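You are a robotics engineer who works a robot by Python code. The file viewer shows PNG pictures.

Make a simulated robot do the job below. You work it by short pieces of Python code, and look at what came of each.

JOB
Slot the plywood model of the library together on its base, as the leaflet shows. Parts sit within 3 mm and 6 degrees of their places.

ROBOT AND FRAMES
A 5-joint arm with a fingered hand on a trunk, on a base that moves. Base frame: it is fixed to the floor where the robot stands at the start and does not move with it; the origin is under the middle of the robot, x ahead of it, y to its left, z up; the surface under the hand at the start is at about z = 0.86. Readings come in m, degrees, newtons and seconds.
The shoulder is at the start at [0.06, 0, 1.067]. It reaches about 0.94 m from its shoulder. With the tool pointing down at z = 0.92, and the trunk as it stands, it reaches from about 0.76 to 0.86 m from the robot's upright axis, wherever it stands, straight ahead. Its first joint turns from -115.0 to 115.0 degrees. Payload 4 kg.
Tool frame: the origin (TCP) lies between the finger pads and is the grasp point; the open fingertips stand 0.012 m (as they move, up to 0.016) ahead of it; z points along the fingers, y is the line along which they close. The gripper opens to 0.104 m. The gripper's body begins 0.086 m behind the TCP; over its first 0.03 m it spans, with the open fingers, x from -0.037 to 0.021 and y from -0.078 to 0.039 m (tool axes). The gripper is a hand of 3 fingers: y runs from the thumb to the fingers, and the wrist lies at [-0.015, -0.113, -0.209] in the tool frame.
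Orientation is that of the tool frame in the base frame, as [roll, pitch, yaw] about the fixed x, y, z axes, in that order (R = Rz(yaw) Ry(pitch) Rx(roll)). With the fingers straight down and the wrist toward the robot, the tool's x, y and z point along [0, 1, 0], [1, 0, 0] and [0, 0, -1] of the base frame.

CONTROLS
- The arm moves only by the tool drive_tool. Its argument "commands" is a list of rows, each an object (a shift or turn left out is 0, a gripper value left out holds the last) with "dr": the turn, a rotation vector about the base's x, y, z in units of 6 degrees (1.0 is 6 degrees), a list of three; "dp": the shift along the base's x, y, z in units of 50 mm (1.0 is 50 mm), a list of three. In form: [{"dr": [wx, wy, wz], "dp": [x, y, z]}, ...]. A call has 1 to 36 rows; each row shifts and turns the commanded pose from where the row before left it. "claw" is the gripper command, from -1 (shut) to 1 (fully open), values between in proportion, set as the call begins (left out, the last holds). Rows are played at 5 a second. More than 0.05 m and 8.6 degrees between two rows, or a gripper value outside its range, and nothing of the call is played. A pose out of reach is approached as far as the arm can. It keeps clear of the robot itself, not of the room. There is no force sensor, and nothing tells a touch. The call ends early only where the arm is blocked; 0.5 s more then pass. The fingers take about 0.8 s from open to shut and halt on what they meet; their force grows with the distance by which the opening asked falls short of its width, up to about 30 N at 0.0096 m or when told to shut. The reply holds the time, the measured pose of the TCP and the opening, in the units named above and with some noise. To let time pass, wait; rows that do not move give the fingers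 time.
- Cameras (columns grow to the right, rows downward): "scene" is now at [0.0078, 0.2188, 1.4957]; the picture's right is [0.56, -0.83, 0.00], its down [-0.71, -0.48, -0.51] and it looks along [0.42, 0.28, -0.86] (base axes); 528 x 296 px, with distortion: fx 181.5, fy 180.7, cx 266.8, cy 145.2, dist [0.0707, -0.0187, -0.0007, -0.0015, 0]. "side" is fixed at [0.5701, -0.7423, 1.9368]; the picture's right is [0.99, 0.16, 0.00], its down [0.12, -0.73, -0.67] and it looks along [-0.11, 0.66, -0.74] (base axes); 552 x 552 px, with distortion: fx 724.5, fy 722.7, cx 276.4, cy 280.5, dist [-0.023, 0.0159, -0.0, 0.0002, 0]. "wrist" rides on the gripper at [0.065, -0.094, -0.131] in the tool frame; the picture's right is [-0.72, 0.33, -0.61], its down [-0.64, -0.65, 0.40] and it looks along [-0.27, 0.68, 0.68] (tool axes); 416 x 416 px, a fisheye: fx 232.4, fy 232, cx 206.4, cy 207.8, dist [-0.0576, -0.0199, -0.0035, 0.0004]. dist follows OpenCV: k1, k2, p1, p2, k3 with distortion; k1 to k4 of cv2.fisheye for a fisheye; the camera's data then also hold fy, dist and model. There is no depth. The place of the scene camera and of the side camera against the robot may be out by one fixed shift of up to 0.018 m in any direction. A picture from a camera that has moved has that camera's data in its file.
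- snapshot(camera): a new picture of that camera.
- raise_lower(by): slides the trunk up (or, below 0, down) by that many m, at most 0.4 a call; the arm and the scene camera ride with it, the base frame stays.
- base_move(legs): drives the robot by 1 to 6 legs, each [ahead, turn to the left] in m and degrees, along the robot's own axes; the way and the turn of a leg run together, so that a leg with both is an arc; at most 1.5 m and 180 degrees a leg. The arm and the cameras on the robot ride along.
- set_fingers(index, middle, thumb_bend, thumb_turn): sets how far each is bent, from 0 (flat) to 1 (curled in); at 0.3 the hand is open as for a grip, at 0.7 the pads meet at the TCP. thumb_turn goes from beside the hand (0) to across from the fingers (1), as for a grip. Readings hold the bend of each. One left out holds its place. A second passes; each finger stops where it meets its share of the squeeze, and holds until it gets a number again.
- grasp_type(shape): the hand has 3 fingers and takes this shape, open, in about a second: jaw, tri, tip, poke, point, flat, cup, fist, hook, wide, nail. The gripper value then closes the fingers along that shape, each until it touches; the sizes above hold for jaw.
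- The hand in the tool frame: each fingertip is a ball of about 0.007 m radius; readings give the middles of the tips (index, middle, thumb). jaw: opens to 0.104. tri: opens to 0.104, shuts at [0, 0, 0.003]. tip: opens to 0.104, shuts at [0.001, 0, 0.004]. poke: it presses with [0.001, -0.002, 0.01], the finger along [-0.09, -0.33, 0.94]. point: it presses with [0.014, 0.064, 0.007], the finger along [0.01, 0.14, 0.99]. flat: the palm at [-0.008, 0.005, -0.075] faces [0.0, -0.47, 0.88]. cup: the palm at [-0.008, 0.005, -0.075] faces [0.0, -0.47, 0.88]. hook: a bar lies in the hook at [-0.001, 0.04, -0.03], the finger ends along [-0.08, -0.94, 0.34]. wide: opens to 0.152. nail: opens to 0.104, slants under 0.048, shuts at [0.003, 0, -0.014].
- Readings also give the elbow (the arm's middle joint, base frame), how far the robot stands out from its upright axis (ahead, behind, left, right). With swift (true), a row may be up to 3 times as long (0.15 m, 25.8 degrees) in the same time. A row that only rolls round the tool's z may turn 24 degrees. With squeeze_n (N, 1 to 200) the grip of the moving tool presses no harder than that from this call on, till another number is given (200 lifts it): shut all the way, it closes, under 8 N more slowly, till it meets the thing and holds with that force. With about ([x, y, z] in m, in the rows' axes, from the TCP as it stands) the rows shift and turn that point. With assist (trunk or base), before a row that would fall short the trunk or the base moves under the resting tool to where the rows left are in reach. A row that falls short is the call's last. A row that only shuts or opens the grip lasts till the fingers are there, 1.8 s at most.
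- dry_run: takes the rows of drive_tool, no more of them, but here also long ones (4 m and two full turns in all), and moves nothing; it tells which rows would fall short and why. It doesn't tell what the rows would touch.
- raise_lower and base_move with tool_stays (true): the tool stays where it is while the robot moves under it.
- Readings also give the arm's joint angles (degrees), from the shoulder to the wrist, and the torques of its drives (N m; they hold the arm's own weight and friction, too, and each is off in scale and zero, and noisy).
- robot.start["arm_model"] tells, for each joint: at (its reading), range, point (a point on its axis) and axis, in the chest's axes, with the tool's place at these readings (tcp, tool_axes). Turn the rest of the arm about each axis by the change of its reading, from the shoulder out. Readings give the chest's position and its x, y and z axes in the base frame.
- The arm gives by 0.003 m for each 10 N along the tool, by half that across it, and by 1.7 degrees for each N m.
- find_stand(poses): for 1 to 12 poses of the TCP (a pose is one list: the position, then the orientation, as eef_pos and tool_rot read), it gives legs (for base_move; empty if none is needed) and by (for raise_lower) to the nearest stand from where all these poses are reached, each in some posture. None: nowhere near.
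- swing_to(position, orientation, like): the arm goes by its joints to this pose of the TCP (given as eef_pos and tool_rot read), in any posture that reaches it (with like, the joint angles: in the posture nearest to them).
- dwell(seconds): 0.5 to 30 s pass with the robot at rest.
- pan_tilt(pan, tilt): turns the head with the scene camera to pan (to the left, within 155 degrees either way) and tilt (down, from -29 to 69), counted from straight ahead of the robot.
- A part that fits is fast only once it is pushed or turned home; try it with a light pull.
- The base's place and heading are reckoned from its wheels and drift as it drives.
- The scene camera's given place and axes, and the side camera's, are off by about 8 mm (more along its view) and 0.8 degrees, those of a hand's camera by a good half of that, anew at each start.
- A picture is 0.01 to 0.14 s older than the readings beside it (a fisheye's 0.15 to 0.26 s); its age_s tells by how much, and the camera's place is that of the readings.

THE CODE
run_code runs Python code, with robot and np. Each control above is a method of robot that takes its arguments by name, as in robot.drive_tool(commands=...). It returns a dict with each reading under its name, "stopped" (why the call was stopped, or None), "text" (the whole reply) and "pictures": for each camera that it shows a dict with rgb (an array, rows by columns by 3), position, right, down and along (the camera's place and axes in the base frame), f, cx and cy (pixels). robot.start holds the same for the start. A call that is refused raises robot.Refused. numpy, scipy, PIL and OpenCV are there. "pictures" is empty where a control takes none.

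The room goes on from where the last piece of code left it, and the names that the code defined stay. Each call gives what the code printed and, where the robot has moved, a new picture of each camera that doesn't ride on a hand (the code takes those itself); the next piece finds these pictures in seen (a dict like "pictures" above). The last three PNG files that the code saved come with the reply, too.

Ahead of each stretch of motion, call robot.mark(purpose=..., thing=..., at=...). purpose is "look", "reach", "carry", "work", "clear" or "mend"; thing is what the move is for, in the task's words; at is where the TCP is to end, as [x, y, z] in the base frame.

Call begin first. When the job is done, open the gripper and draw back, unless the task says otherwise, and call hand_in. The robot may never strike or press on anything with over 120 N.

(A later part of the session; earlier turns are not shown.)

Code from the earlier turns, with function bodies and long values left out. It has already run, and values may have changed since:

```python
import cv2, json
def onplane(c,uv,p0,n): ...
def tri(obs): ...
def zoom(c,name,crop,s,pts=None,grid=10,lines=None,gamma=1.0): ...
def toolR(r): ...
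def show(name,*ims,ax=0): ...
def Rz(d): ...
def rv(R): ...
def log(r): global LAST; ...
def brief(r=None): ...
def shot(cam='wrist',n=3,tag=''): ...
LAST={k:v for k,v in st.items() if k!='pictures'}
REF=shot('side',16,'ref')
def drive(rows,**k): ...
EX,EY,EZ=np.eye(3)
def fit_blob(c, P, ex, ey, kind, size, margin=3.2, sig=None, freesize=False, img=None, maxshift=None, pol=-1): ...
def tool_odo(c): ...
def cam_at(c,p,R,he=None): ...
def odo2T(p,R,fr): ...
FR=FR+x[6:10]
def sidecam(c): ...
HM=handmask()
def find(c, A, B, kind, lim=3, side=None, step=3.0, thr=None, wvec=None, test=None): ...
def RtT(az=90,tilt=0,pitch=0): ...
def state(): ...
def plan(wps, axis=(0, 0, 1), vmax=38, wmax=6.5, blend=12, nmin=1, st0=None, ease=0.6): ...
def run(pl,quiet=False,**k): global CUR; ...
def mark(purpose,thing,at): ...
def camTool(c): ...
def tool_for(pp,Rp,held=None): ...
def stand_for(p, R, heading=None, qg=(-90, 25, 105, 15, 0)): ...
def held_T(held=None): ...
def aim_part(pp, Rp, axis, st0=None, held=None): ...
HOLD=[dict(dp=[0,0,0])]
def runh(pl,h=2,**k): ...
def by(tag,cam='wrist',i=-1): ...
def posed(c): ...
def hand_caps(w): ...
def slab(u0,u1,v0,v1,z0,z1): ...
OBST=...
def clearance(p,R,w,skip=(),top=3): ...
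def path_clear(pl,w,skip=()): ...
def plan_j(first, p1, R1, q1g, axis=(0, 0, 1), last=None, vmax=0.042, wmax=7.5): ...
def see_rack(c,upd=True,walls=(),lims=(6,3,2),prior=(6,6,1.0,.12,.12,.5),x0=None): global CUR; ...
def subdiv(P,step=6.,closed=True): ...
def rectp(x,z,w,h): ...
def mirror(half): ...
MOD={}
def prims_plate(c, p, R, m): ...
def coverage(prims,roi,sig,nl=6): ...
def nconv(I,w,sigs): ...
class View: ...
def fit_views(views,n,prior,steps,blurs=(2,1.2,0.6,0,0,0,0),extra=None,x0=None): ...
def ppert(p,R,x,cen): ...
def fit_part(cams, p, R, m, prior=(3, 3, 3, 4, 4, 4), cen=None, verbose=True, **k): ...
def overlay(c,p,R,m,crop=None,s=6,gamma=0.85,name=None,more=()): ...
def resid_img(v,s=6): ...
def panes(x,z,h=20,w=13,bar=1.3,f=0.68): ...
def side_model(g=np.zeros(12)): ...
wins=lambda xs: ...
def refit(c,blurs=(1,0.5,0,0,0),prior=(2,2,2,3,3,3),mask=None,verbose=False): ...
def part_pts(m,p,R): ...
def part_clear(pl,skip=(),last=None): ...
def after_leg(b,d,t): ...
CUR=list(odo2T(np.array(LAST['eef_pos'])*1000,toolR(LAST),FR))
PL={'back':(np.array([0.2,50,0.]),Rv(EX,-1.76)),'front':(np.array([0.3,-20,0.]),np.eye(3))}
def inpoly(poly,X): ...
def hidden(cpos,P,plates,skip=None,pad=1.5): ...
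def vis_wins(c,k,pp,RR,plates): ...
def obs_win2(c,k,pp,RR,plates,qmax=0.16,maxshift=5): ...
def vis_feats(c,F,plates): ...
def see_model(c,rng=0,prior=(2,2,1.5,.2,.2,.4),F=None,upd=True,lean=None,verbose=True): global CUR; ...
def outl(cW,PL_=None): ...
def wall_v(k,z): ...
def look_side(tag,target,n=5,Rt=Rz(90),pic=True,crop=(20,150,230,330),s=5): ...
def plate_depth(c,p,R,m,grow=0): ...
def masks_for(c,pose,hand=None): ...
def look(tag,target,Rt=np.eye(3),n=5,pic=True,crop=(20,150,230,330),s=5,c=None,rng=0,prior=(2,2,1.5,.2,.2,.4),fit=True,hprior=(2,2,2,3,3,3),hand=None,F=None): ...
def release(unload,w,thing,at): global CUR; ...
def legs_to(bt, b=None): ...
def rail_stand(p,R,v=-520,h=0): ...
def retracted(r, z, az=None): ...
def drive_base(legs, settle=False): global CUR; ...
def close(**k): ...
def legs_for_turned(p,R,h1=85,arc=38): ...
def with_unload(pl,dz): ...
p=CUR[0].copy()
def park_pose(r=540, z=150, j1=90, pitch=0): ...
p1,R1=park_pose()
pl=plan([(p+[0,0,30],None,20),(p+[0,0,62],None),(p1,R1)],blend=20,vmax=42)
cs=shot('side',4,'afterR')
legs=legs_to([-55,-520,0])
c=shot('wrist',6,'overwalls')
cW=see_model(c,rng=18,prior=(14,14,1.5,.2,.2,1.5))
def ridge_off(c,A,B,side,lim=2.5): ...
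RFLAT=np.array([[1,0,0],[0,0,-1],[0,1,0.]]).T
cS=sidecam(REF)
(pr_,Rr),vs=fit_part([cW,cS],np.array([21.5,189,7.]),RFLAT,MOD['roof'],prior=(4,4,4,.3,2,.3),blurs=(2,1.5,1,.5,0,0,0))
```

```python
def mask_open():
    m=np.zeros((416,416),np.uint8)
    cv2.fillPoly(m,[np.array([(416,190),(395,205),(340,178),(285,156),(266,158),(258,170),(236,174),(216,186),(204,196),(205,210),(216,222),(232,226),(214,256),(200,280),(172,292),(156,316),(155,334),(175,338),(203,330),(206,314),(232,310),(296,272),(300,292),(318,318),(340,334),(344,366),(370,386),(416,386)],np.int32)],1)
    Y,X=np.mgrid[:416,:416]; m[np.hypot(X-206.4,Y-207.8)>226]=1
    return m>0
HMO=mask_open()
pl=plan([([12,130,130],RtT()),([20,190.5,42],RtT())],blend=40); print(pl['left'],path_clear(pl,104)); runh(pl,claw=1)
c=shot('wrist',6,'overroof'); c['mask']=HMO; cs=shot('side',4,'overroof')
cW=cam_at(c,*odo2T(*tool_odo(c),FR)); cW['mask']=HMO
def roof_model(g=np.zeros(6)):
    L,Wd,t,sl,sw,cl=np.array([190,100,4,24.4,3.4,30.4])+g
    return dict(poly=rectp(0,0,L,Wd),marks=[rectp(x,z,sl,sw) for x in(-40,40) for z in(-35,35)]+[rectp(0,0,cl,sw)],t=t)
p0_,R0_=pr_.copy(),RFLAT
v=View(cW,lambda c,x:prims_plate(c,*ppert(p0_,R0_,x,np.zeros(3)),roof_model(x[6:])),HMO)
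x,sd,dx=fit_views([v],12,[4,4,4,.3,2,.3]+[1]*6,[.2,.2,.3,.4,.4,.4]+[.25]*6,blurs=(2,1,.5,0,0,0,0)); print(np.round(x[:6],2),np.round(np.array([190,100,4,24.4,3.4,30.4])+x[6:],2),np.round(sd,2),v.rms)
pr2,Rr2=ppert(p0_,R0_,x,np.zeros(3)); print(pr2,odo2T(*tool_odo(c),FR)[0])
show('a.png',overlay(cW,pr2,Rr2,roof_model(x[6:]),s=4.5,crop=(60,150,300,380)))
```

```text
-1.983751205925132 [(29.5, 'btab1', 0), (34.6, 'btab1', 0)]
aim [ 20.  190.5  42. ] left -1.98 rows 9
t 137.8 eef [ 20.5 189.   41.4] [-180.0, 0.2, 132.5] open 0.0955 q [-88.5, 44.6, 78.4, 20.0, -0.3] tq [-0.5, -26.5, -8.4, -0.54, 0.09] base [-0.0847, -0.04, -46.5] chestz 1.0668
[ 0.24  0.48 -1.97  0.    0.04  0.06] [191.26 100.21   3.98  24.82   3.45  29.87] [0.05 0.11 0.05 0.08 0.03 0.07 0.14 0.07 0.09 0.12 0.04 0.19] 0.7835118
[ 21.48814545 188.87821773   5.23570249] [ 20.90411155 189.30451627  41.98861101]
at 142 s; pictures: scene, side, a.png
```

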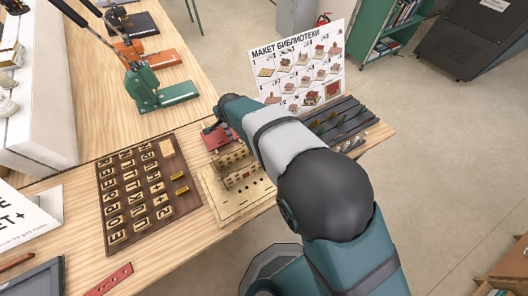

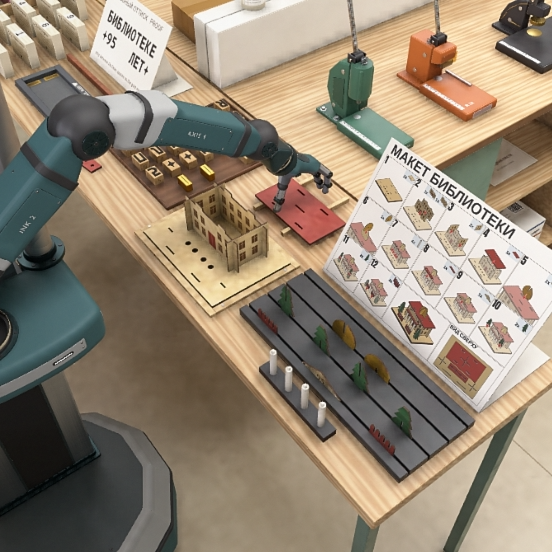

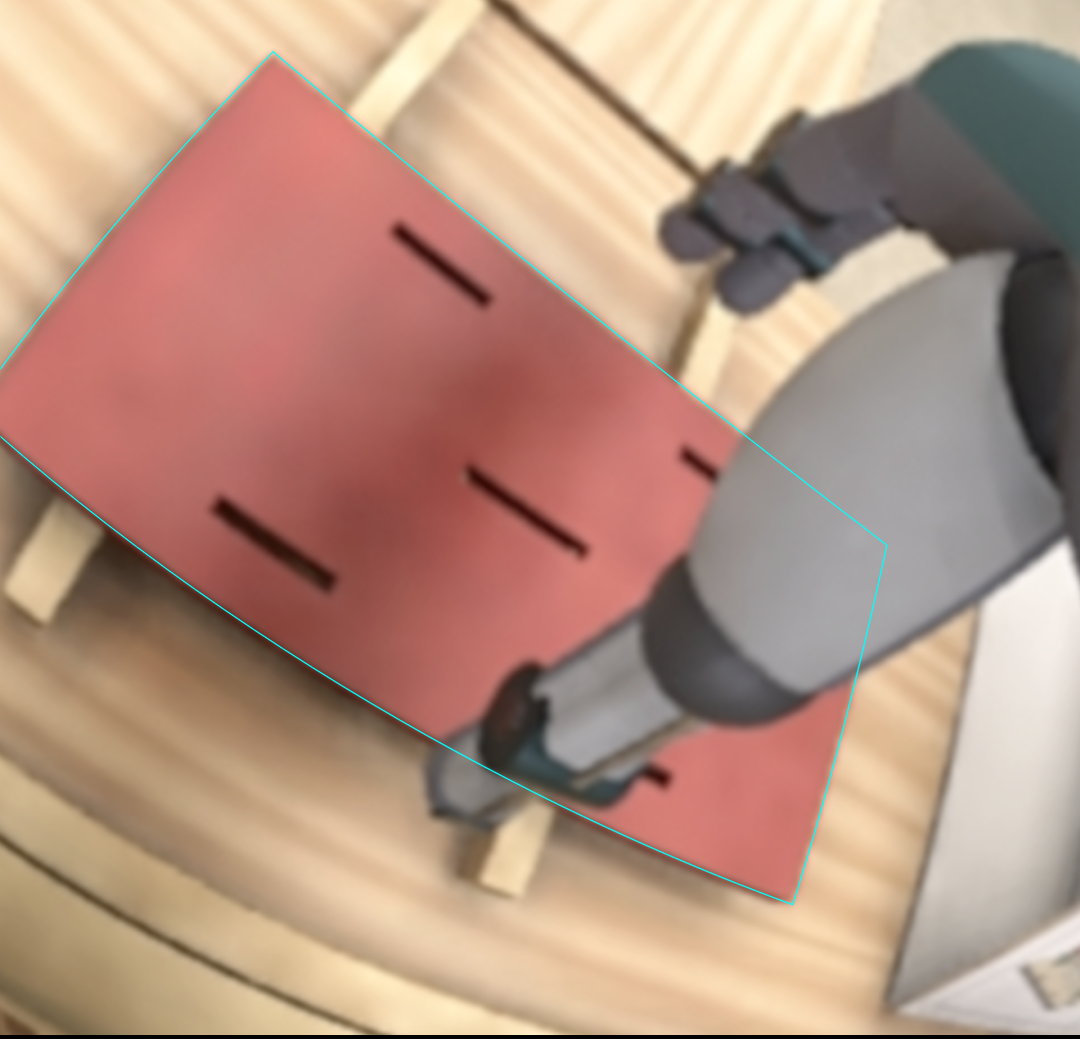

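```python
MOD['roof']=roof_model(np.array([0.5,0,0,0.3,0,-0.3]))
c=shot('wrist',5,'overroof2'); c['mask']=HMO; pose=odo2T(*tool_odo(c),FR); cW=cam_at(c,*pose)
(pr2,Rr2),vs=fit_part([cW],pr2,RFLAT,MOD['roof'],prior=(3,3,3,.3,2,.3),blurs=(1,.5,0,0,0)); print(pr2,pose[0])
c2=camTool(c)
for nm,uv,z in(('index',(213.3,201.3),5),('middle',(226.3,213),6.5),('thumb',(164,323.5),5.5)): print(nm,np.round(onplane(c2,[uv],[0,0,z],EZ),1))
CUR=[pose[0].copy(),pose[1].copy()]
tgt=pr2+[-0.8,0,5.5]
runh(plan([(tgt+[0,0,12],RtT(),15),(tgt,RtT(),6)],blend=0),1); print(LAST['fingertips'])
c=shot('wrist',3,'pregriproof'); cs=shot('side',3,'pregriproof')
show('a.png',zoom(c,None,(120,160,280,360),4,grid=20),zoom(cs,None,(260,160,345,235),9),ax=1)
```

```text
fit [-0.2  -0.45 -0.27 -0.18  0.04  0.07] sd [0.04 0.06 0.04 0.06 0.03 0.07] last 0.02 rms [0.78]
[ 21.28951944 188.61024145   5.68509979] [ 20.90894273 189.30027898  41.98896256]
index [[ 6.6 58.4  5. ]]
middle [[-11.4  60.1   6.5]]
thumb [[  0.3 -61.2   5.5]]
aim [ 20.5 188.6  11.2] left -2.31 rows 6
t 149.0 eef [ 19.7 189.7  10.4] [-180.0, 0.2, 132.5] open 0.0955 q [-88.6, 47.3, 79.0, 16.7, -0.3] tq [-0.21, -26.56, -8.04, -0.66, 0.09] base [-0.0847, -0.04, -46.5] chestz 1.0668
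[[0.0054, 0.0571, 0.0027], [-0.0108, 0.0593, 0.0039], [0.0002, -0.0602, 0.0011]]
at 152 s; pictures: scene, side, a.png
```

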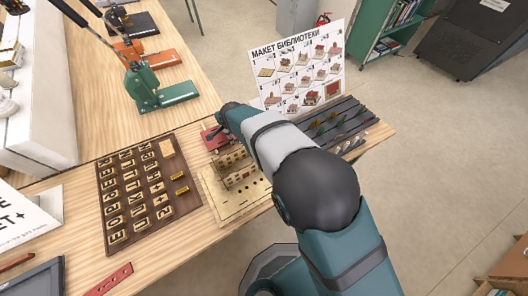

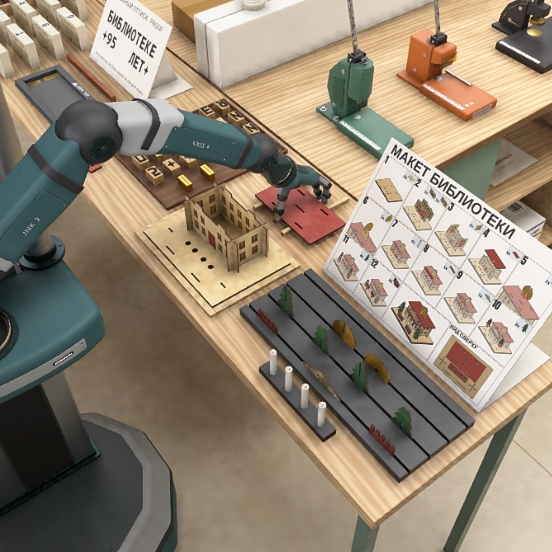

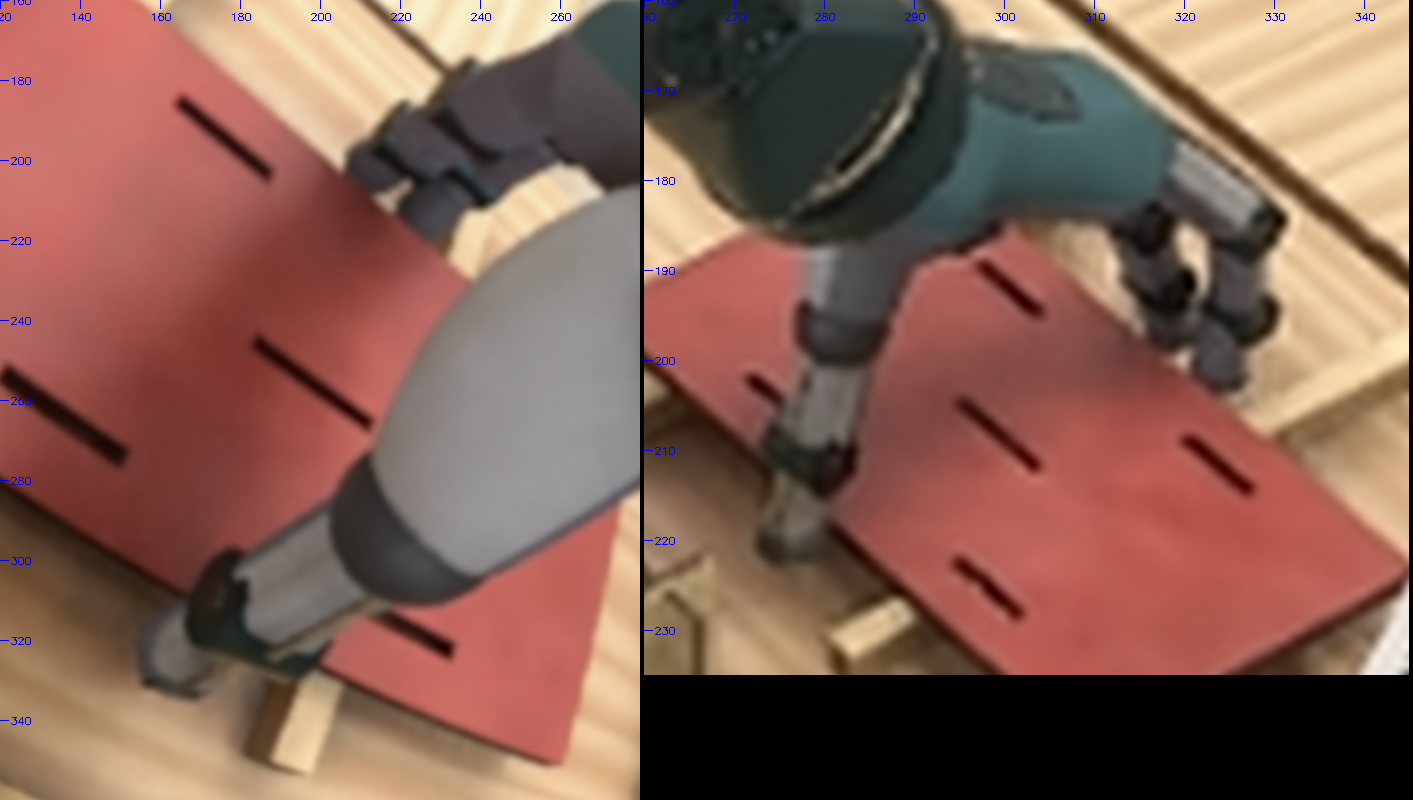

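```python
close(); brief()
HELD=dict(kind='roof',p=CUR[1].T@(pr2-CUR[0]),R=CUR[1].T@Rr2,box=(-95,95,-50,50))
c=shot('wrist',3,'griproof'); refit(c,mask=HMO)
mark('carry','roof',[0,15,88])
p=CUR[0]
runh(plan([(p+[0,0,12],None,8),(p+[0,0,40],None,25)],blend=0),1); print(LAST['fingertips'])
c=shot('wrist',4,'liftroof'); c2,v=refit(c,mask=HMO); print(np.round(rv(RtT()@HELD['R']@RFLAT.T),2))
overlay(c2,HELD['p'],HELD['R'],MOD['roof'],s=4,crop=(50,120,300,380),name='a.png')
```

```text
grip 0.0916 [[0.0057, 0.0549, 0.0028], [-0.0111, 0.0549, 0.0038], [0.0002, -0.0553, 0.0022]]
t 154.5 eef [ 20.  188.2  11.5] [-180.0, 0.2, 132.5] open 0.0916 q [-88.6, 47.3, 78.9, 16.9, -0.3] tq [-0.13, -25.04, -7.76, -0.46, 0.04] base [-0.0847, -0.04, -46.5] chestz 1.0668
in hand [-1.5  -0.67  5.44] moved [ 0.67 -0.06 -0.73] [0.26 0.27 0.33] rms 0.86
aim [ 20.5 188.6  51.2] left 0.00 rows 5
t 156.0 eef [ 19.  187.9  51.5] [179.9, 0.2, 132.5] open 0.0052 q [-88.6, 43.8, 78.4, 20.9, -0.3] tq [-0.02, -25.77, -8.87, -0.53, 0.1] base [-0.0847, -0.04, -46.5] chestz 1.0668
[[0.0062, 0.0109, 0.0039], [-0.0112, 0.0131, 0.0034], [-0.0003, -0.0094, 0.0029]]
in hand [-2.56  1.11  8.13] moved [1.14 2.68 1.74] [ 1.34 -0.68 -0.7 ] rms 1.26
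[ 1.43 -0.27  2.68]
at 156 s; pictures: scene, side, a.png
```

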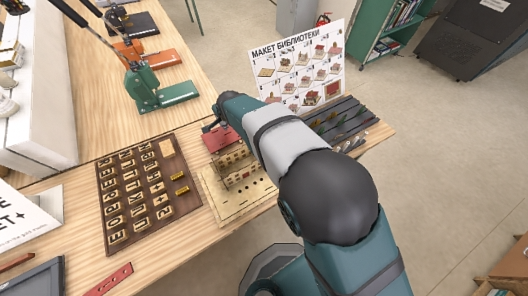

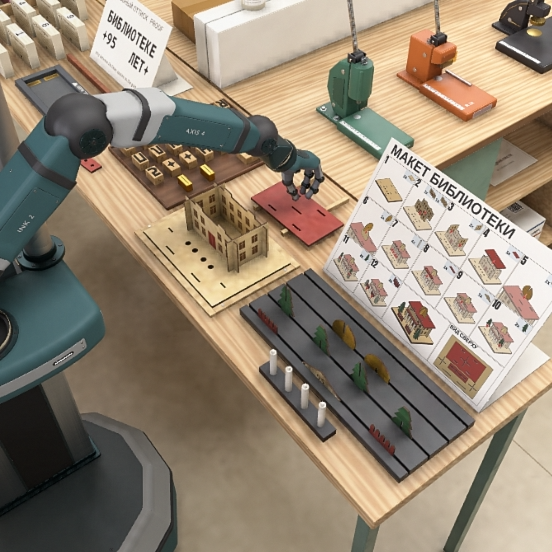

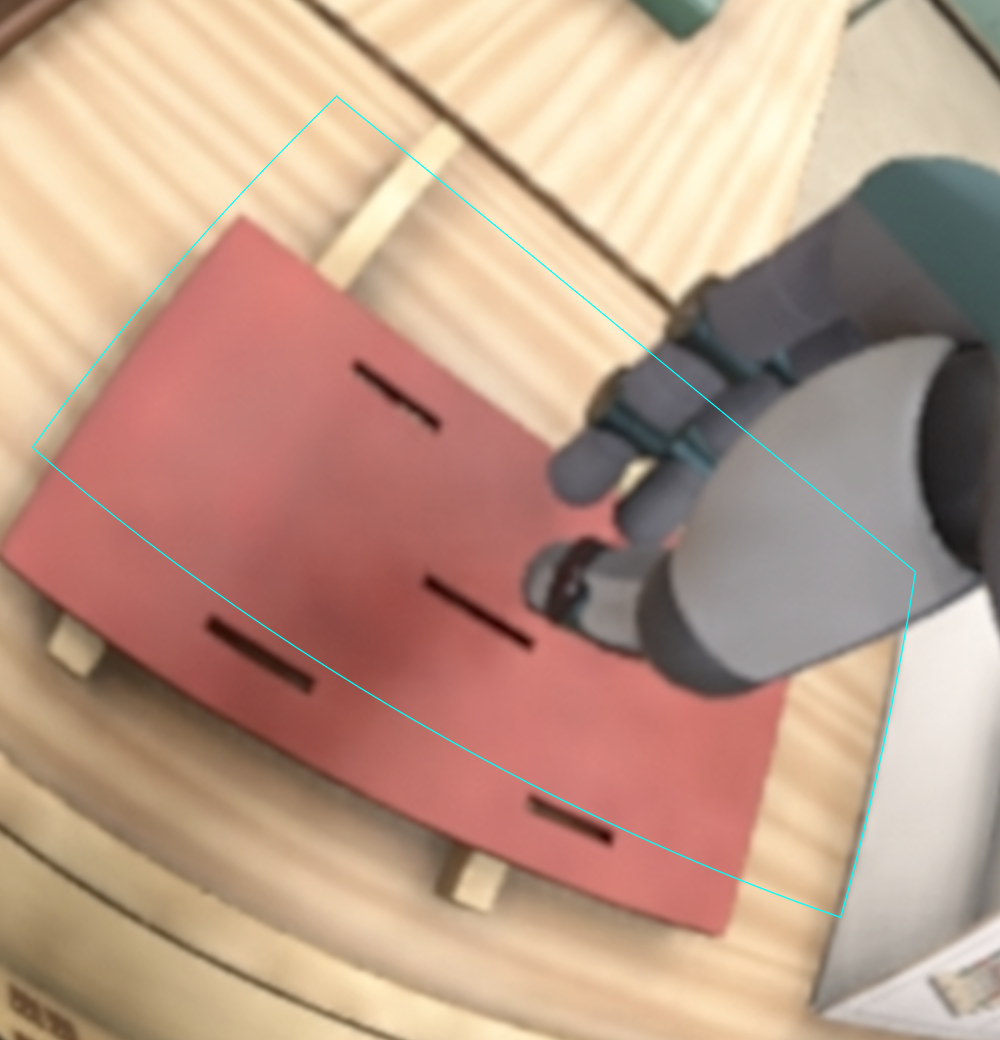

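```python
mark('mend','roof',[20,180,3])
drive(HOLD*5,claw=1); print(LAST['opening'],LAST['fingertips'])
c=shot('wrist',4,'overroof3'); c['mask']=HMO; pose=odo2T(*tool_odo(c),FR); cW=cam_at(c,*pose); cs=shot('side',4,'overroof3')
(pr2,Rr2),vs=fit_part([cW],np.array([21,179,5.4]),RFLAT,MOD['roof'],prior=(6,2,6,.3,4,.3),blurs=(4,3,3,2,2,1,.5,0,0,0)); print(pr2,rv(Rr2@RFLAT.T),pose[0])
show('a.png',overlay(cW,pr2,Rr2,MOD['roof'],s=3.5,crop=(40,150,300,400)),overlay(sidecam(cs),pr2,Rr2,MOD['roof'],s=6),ax=1)
```

```text
0.1013 [[0.0067, 0.0581, 0.0037], [-0.0106, 0.0591, 0.0039], [-0.0002, -0.0593, 0.0021]]
fit [-0.74 -1.51  0.5  -0.64 -2.26  0.04] sd [0.05 0.06 0.03 0.07 0.03 0.08] last 0.11 rms [0.87]
[ 20.25922687 179.50257829   6.91290465] [-0.64225342  0.04484514  2.25757884] [ 19.5354071  188.54251181  51.24240821]
at 158 s; pictures: scene, side, a.png
```

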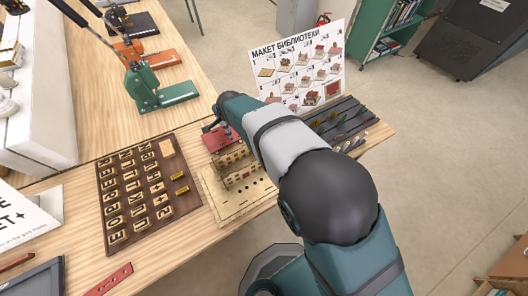

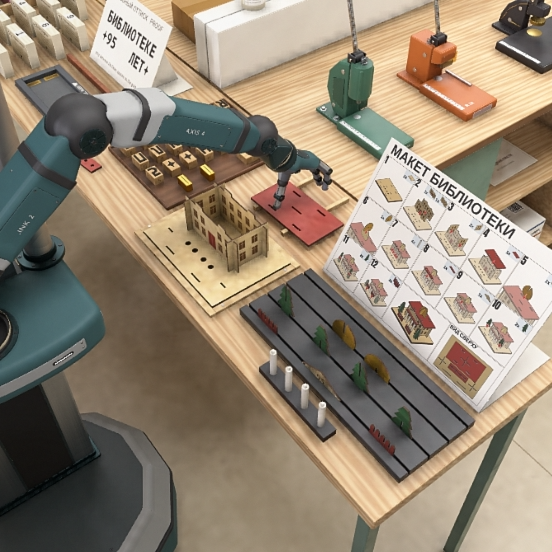

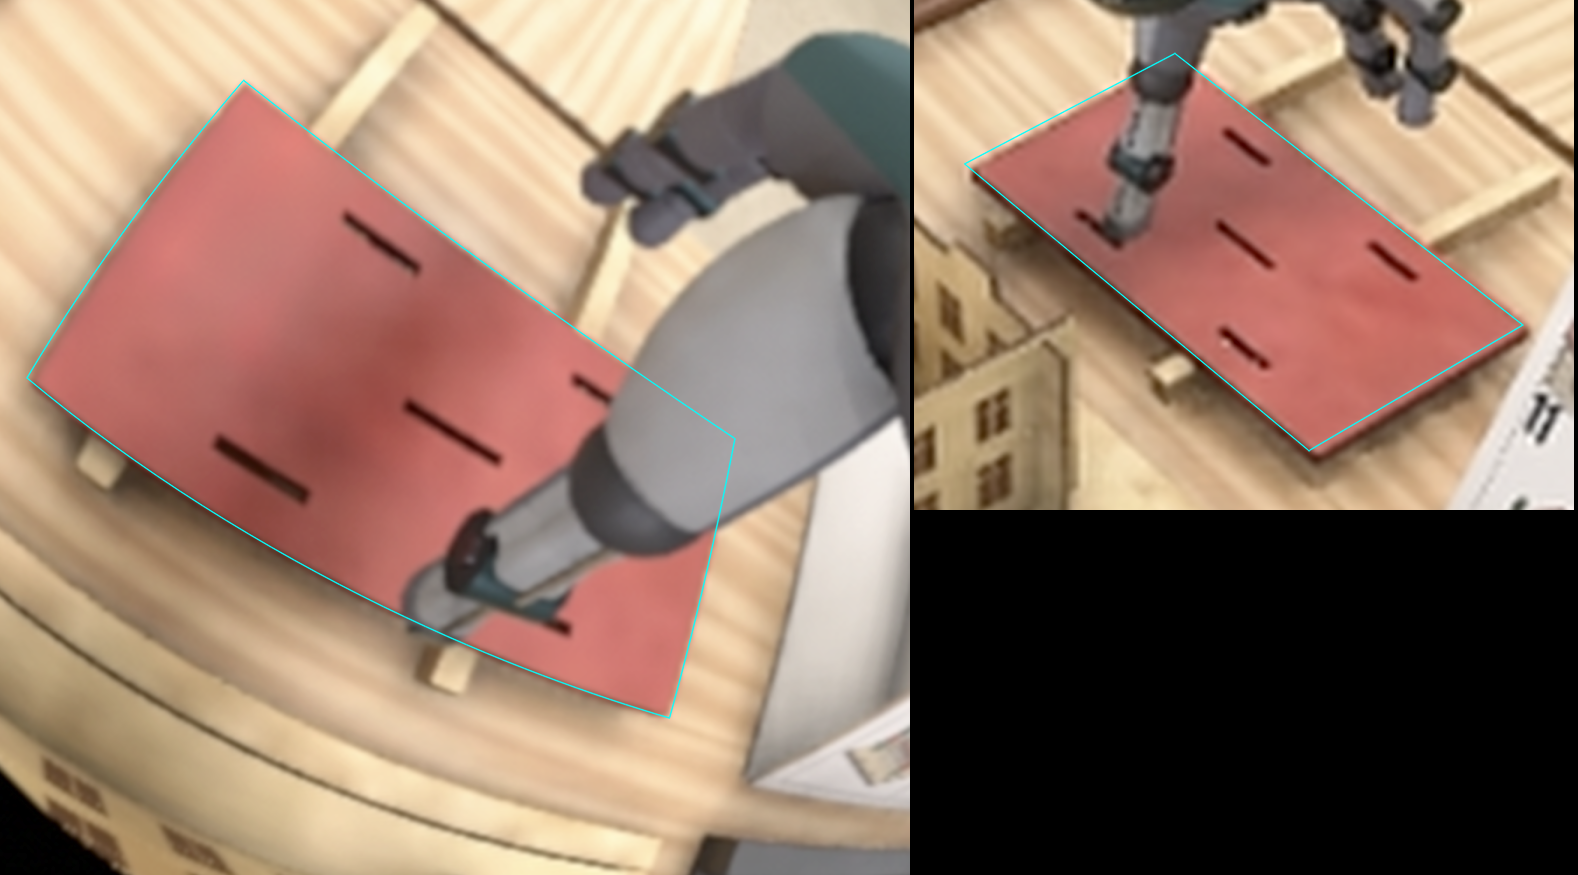

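```python
cq=by('pregriproof'); p,R=odo2T(*tool_odo(cq),FR); cS=sidecam(by('pregriproof','side')); cWq=cam_at(cq,p,R)
for nm,uv,x in[('thumb tip',(276.5,218.5),0),('thumb IP',(278.4,211.3),0),('thumb MCP',(282,196),0),('mid tip',(323.8,201.3),-11),('mid DIP',(326,194.5),-12),('mid PIP',(328.7,184.7),-19)]:
    print(nm,np.round(R.T@(onplane(cS,[uv],p+R[:,0]*x,R[:,0])[0]-p),1))
for nm,a,b in[('thumb tip',(276.5,218.5),(164,323.5)),('thumb IP',(278.4,211.3),(182,313)),('thumb MCP',(282,196),(220,294)),('mid tip',(323.8,201.3),(226.3,213))]:
    q,e=tri([(cS,a),(cWq,b)]); print(nm,np.round(R.T@(q-p),1),np.round(e,1))
show('a.png',zoom(cs,None,(262,160,340,225),14,grid=10),zoom(c,None,(145,270,245,345),10,grid=10,gamma=0.7))
```

```text
thumb tip [  0.  -57.7   3.6]
thumb IP [ -0.  -52.9 -14.5]
thumb MCP [ -0.  -43.8 -52.8]
mid tip [-11.   61.1   7.9]
mid DIP [-12.   65.2 -10.4]
mid PIP [-19.   64.9 -43.2]
thumb tip [  0.2 -59.7   3.9] [1.9 1.9]
thumb IP [  0.8 -53.1 -13.4] [0.8 0.8]
thumb MCP [  3.1 -43.8 -48.2] [2.5 2.5]
mid tip [-11.7  60.5   7. ] [0.1 0.1]
at 158 s; pictures: a.png
```

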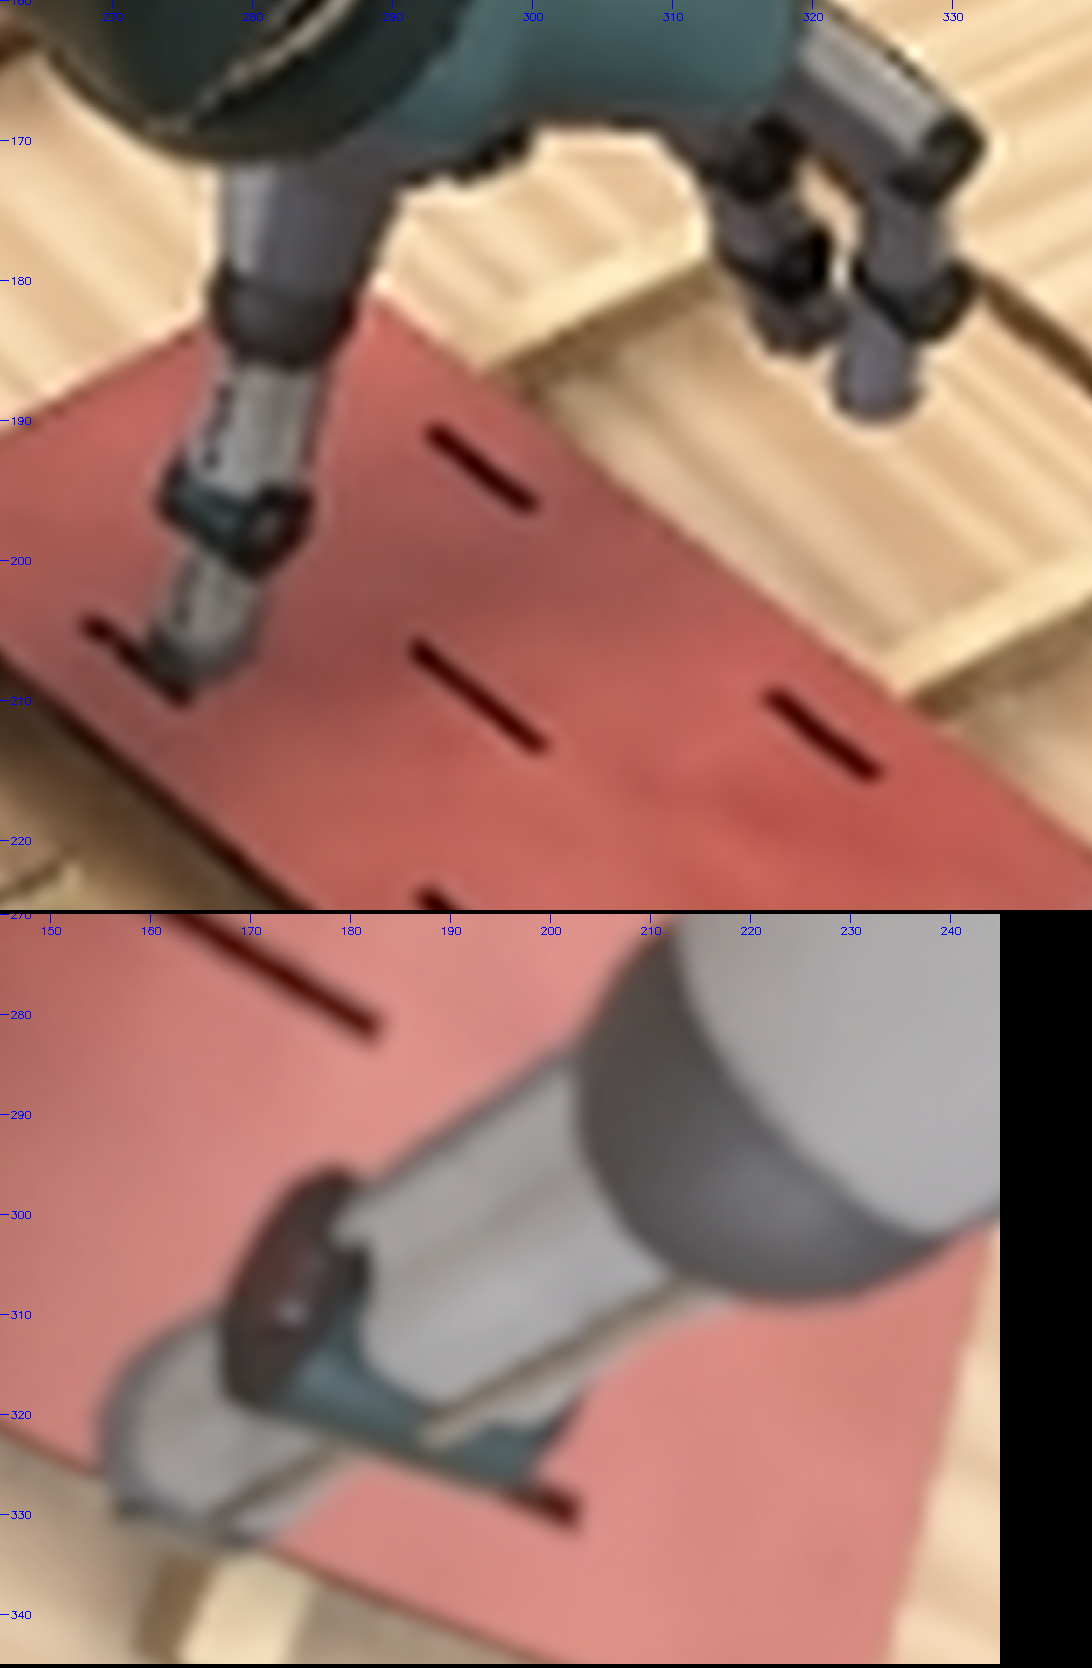

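```python
r=log(robot.set_fingers(index=0.27,middle=0.27,thumb_bend=0.27)); print(r['fingertips'],r['opening'])
CUR=list(odo2T(np.array(r['eef_pos'])*1000,toolR(r),FR)); CUR[0]=(CUR[0]+pose[0])/2
Rg=RtT(90,0,-3); print(Rg[:,2])
pr2[2]=5.6; tgt=pr2+[-0.8,0.6,-3.2]
tp=np.array(r['fingertips'])*1000; print('tips',np.round(tgt+tp@Rg.T-pr2,1))
runh(plan([(tgt+[0,0,22],Rg,15),(tgt,Rg,6)],blend=3),1)
c=shot('wrist',3,'pregriproof2'); c['mask']=HMO; cs=shot('side',3,'pregriproof2'); cW=cam_at(c,*odo2T(*tool_odo(c),FR))
(pr3,Rr3),vs=fit_part([cW],pr2,Rz(2.26)@RFLAT,MOD['roof'],prior=(3,2,3,.3,2,.3),blurs=(1,.5,0,0)); print(pr3,rv(Rr3@RFLAT.T))
show('a.png',zoom(c,None,(120,160,280,360),4,grid=20),zoom(cs,None,(255,160,340,235),9),ax=1)
```

```text
[[0.0069, 0.0628, 0.0017], [-0.0121, 0.0643, 0.0043], [0.0009, -0.0626, 0.001]] 0.11
[ 1.16209167e-17  5.23359562e-02 -9.98629535e-01]
tips [[ -7.7  63.4  -1.6]
 [ 11.3  65.   -4.1]
 [ -1.7 -61.9  -7.5]]
aim [ 19.5 180.1   2.4] left -2.38 rows 9
t 161.1 eef [ 19.4 183.    2. ] [177.1, -0.1, 132.3] open 0.1101 q [-88.6, 45.9, 84.5, 9.7, 0.2] tq [-0.24, -25.2, -7.85, -0.64, 0.11] base [-0.0847, -0.04, -46.5] chestz 1.0668
fit [ 0.81  0.79  0.94 -0.23 -0.19  0.13] sd [0.04 0.05 0.04 0.06 0.02 0.05] last 0.13 rms [0.87]
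[ 21.03227433 180.46958668   4.80851912] [-0.23175497  0.12856145  2.45349923]
at 161 s; pictures: scene, side, a.png
```

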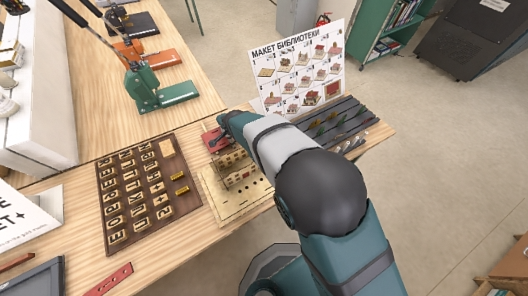

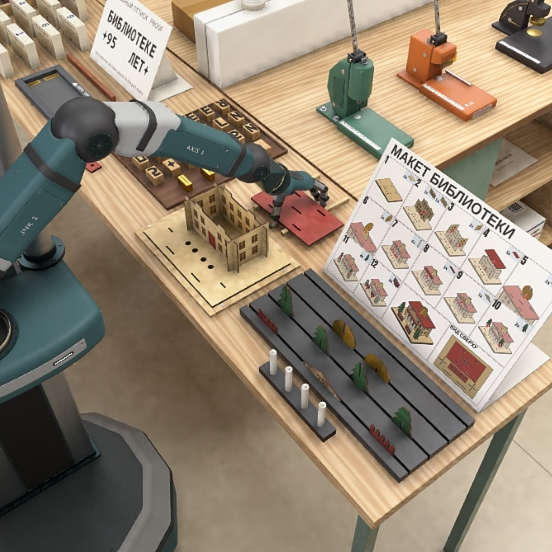

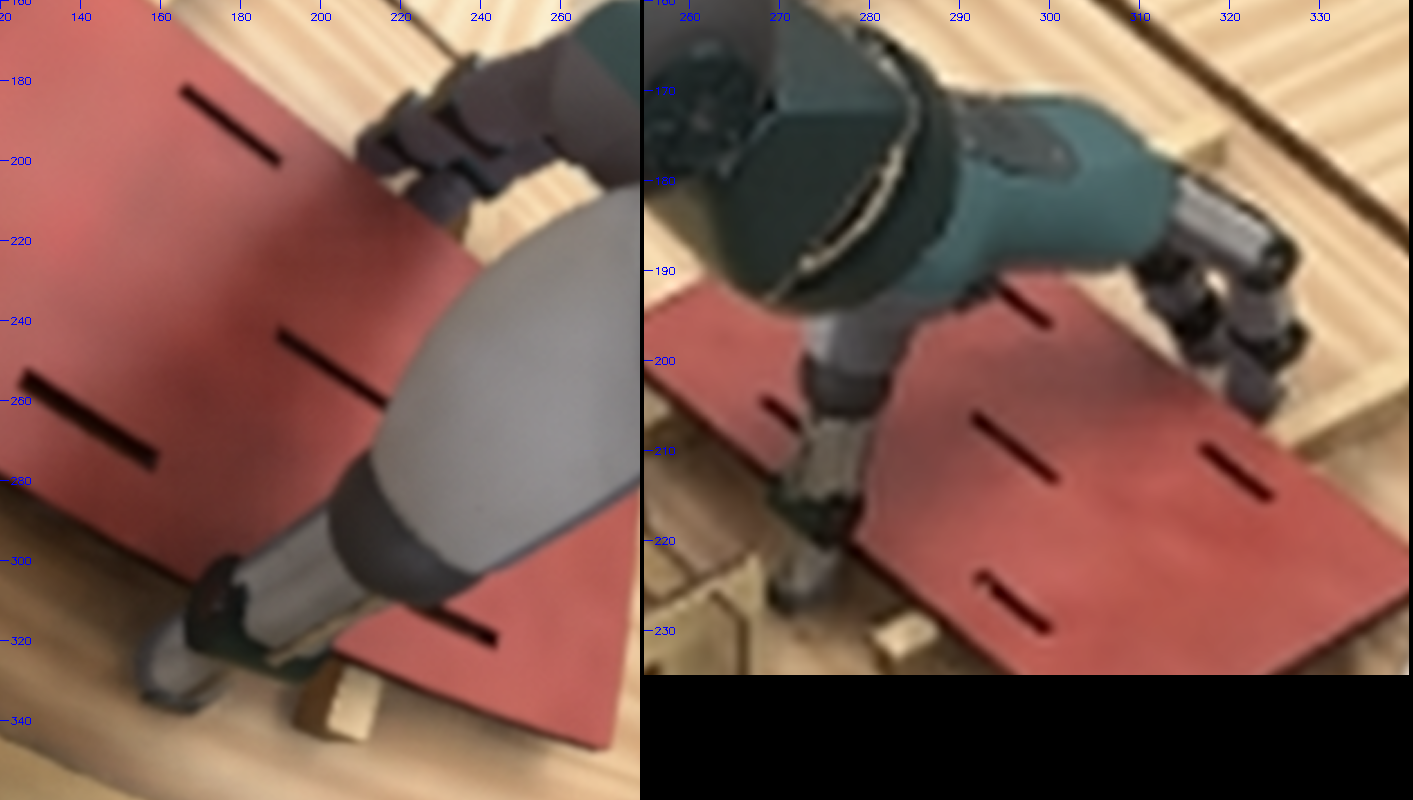

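```python
close(squeeze_n=15); brief()
CUR=list(odo2T(*tool_odo(c),FR))
HELD=dict(kind='roof',p=CUR[1].T@(pr3-CUR[0]),R=CUR[1].T@Rr3,box=(-95,95,-50,50))
c=shot('wrist',3,'griproof'); refit(c,mask=HMO,blurs=(2,1,.5,0,0))
mark('carry','roof',[0,15,80])
p=CUR[0]
runh(plan([(p+[0,0,14],None,6)],blend=0),1); print(LAST['fingertips'])
c=shot('wrist',4,'liftroof'); c2,v=refit(c,mask=HMO); print(np.round(rv(CUR[1]@HELD['R']@RFLAT.T),2))
overlay(c2,HELD['p'],HELD['R'],MOD['roof'],s=4,crop=(50,120,300,380),name='a.png')
```

```text
grip 0.0935 [[0.0062, 0.0556, 0.0024], [-0.0109, 0.0558, 0.0039], [-0.0002, -0.0572, 0.0024]]
t 162.2 eef [ 18.9 180.8   4.3] [177.2, -0.1, 132.2] open 0.0935 q [-88.6, 45.9, 84.4, 10.0, 0.2] tq [-0.81, -23.86, -7.66, -0.52, 0.11] base [-0.0847, -0.04, -46.5] chestz 1.0668
in hand [-1.46 -0.42 -2.32] moved [0.19 0.54 1.04] [-0.03  0.13  0.11] rms 0.87
aim [ 19.7 182.1  16. ] left -0.00 rows 5
t 163.3 eef [ 20.6 180.3  16.2] [177.1, -0.2, 132.2] open 0.0931 q [-88.5, 44.5, 84.7, 10.8, 0.1] tq [-0.01, -26.8, -8.58, -0.62, 0.07] base [-0.0847, -0.04, -46.5] chestz 1.0668
[[0.0062, 0.0556, 0.0024], [-0.0109, 0.0558, 0.0039], [-0.0004, -0.0564, 0.0018]]
in hand [-1.52 -0.14 -2.23] moved [0.09 0.07 0.28] [-0.13  0.1  -1.91] rms 0.84
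[-0.36 -1.68  2.22]
at 163 s; pictures: scene, side, a.png
```

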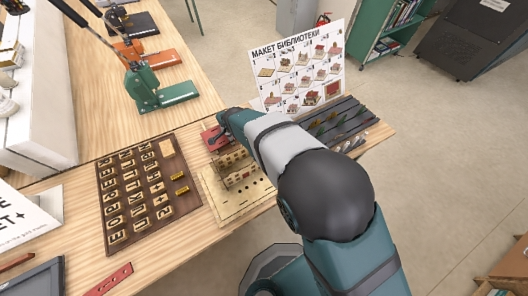

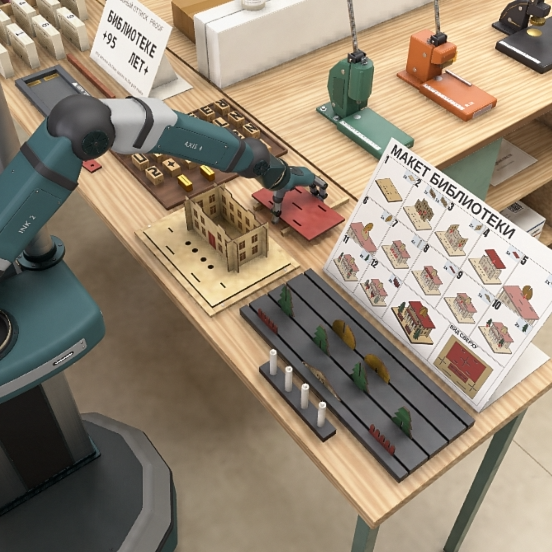

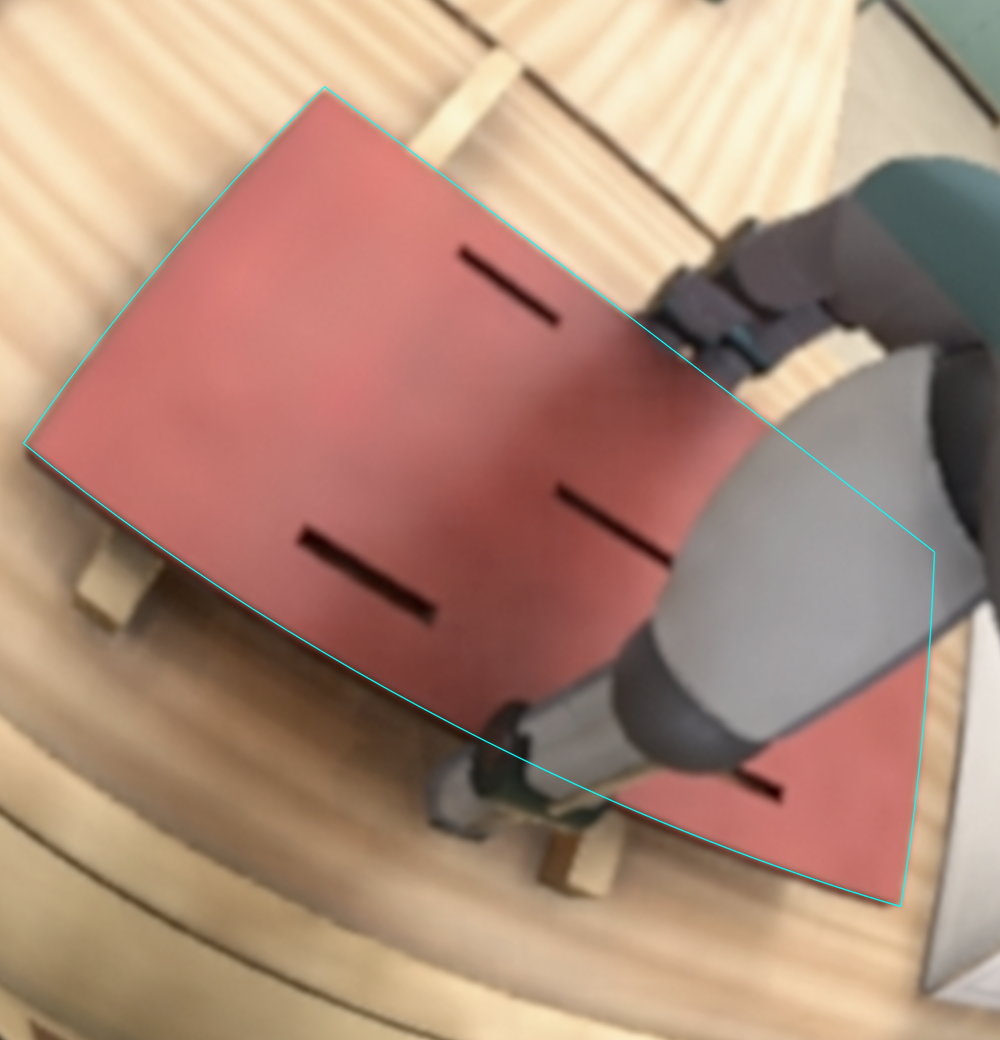

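```python
p=CUR[0]
pl=plan([(p+[0,0,70],None,30),(p+[0,-25,96],None,30),([p[0],15,112],None,30)],blend=25); print(path_clear(pl,100)); runh(pl,2)
c=shot('wrist',4,'carryroof'); c2,v=refit(c,mask=HMO); print(LAST['fingertips'],np.round(rv(CUR[1]@HELD['R']@RFLAT.T),2))
c,cW=look('',np.array([0,15,82]),RFLAT,c=c,fit=False,hand=HMO,rng=5,prior=(3,3,1.5,.2,.2,.4),crop=(30,130,300,400),s=4)
p,R=tool_for([0,15,82],RFLAT); print(p,rv(R@RtT().T),stand_for(p,R))
```

```text
[(13.2, 'ftab1', 0), (13.3, 'ftab1', 0)]
aim [ 19.7  15.  112. ] left -0.71 rows 13
t 166.1 eef [ 19.2  13.4 111.1] [177.2, -0.1, 131.5] open 0.0931 q [-87.9, 11.9, 119.7, 8.6, 0.2] tq [-0.65, -15.42, -7.95, -0.76, 0.16] base [-0.0847, -0.04, -46.5] chestz 1.0668
in hand [-1.76 -0.22 -2.42] moved [ 0.23 -0.17 -0.11] [-0.24  0.   -1.01] rms 0.84
[[0.0062, 0.0556, 0.0024], [-0.0109, 0.0558, 0.0039], [-0.0004, -0.0564, 0.0018]] [-0.6  -2.69  1.51]
seen [ 19.78  14.87 111.71] corr [ 0.37  0.99  0.66 -0.05  0.07  0.08] sd [0.29 0.39 0.35] ['hiL', 'hoL', 'treeL', 'fenceL', 'hiR', 'hoR', 'treeR', 'fenceR'] {'back': (0, 0.32), 'front': (2, 0.51), 'sideL': (0, 0.11), 'sideR': (0, -0.56)} rms 0.56
part off [21.52 -0.55 32.1 ] [-0.7  -2.58  1.54]
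[-1.83941176 15.50259802 79.69019763] [ 3.40697234  2.67003813 -4.59880282] (np.float64(-5.144408123285878), array([-89.44724926,  15.31400349, 121.90564518,   2.4123986 ,
         4.33229738]), np.float64(-0.008413717579508808), array([ -55.20132447, -504.45156706,   -0.67046293,  198.43144968]))
at 166 s; pictures: scene, side, a.png
```

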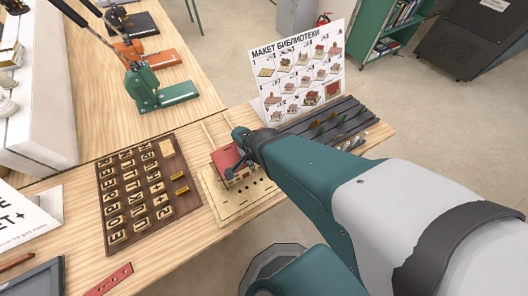

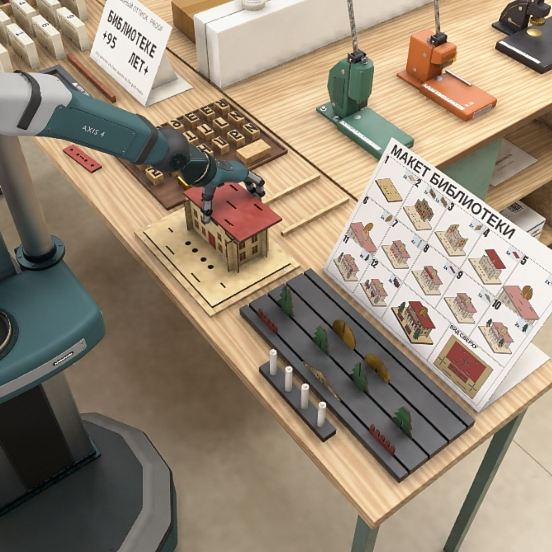

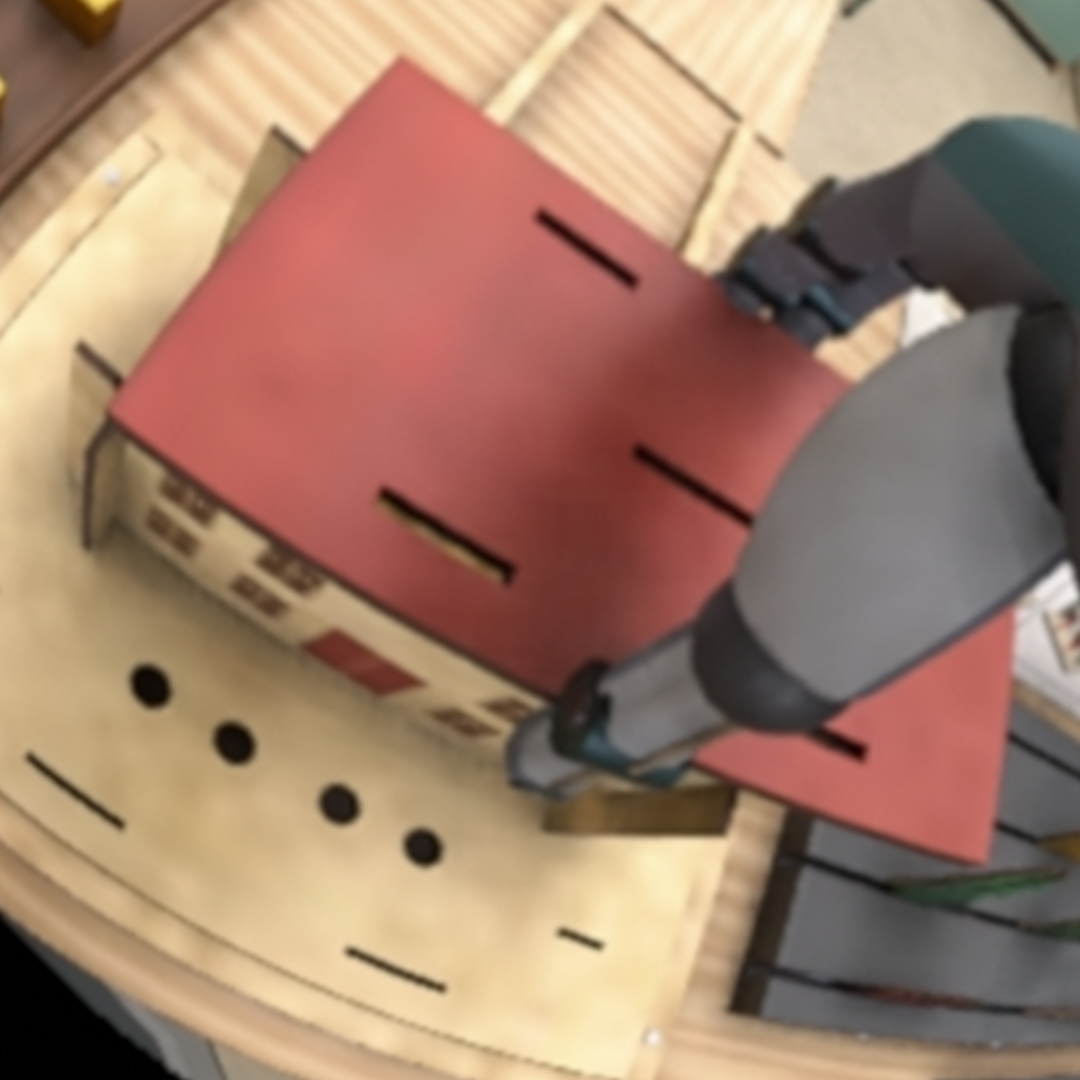

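```python
p,R,t_=aim_part([0.1,14.9,93],RFLAT,EY); print(t_)
runh(plan([(p+[0,0,8],R,12),(p,R,6)],blend=3,axis=EY))
def look_roof(tag,z=82,pic=True):
    c,cW=look(tag,np.array([0.1,14.9,z]),RFLAT,hand=HMO,pic=False)
    cs=shot('side',4,tag); cS=sidecam(cs); pT,RTt=held_T()
    o={k:fit_blob(cS,pT+RTt@[x,-2,z_],RTt[:,0],RTt[:,2],'rect',(24.5,3.4),sig=0.4,maxshift=4) for k,(x,z_) in dict(FL=(-40,-35),FR=(40,-35),BR=(40,35),BL=(-40,35)).items()}
    print('side',{k:np.round(v['d'],1).tolist() for k,v in o.items() if v and v['q']<0.12})
    if pic: show('a.png',zoom(c,None,(50,170,270,350),4.5,grid=0),zoom(cs,None,(175,175,285,285),5,grid=0),ax=1)
    return c,cW
c,cW=look_roof('hoverroof')
```

```text
0.429653502487643
aim [-1.8 15.4 90.7] left 0.00 rows 7
t 167.6 eef [-0.9 14.2 91.8] [176.6, -3.4, 129.5] open 0.0931 q [-89.8, 13.8, 121.6, 4.0, 5.3] tq [-0.23, -15.96, -7.51, -0.48, 0.07] base [-0.0847, -0.04, -46.5] chestz 1.0668
seen [-1.13 15.06 91.7 ] corr [-0.09 -0.07 -0.07 -0.03  0.08  0.06] sd [0.23 0.31 0.35] ['hiL', 'hoL', 'treeL', 'fenceL', 'hiR', 'hoR', 'treeR', 'fenceR'] {'back': (0, 0.32), 'front': (2, 0.83), 'sideL': (0, 0.11), 'sideR': (0, -0.56)} rms 0.67
in hand [-1.72  0.02 -2.19] moved [-0.03  0.21  0.26] [0.45 0.14 1.14] rms 0.84
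part off [ 0.6  -0.1  11.78] [ 0.61  1.84 -0.48]
side {'FR': [1.7, 0.3]}
at 168 s; pictures: scene, side, a.png
```

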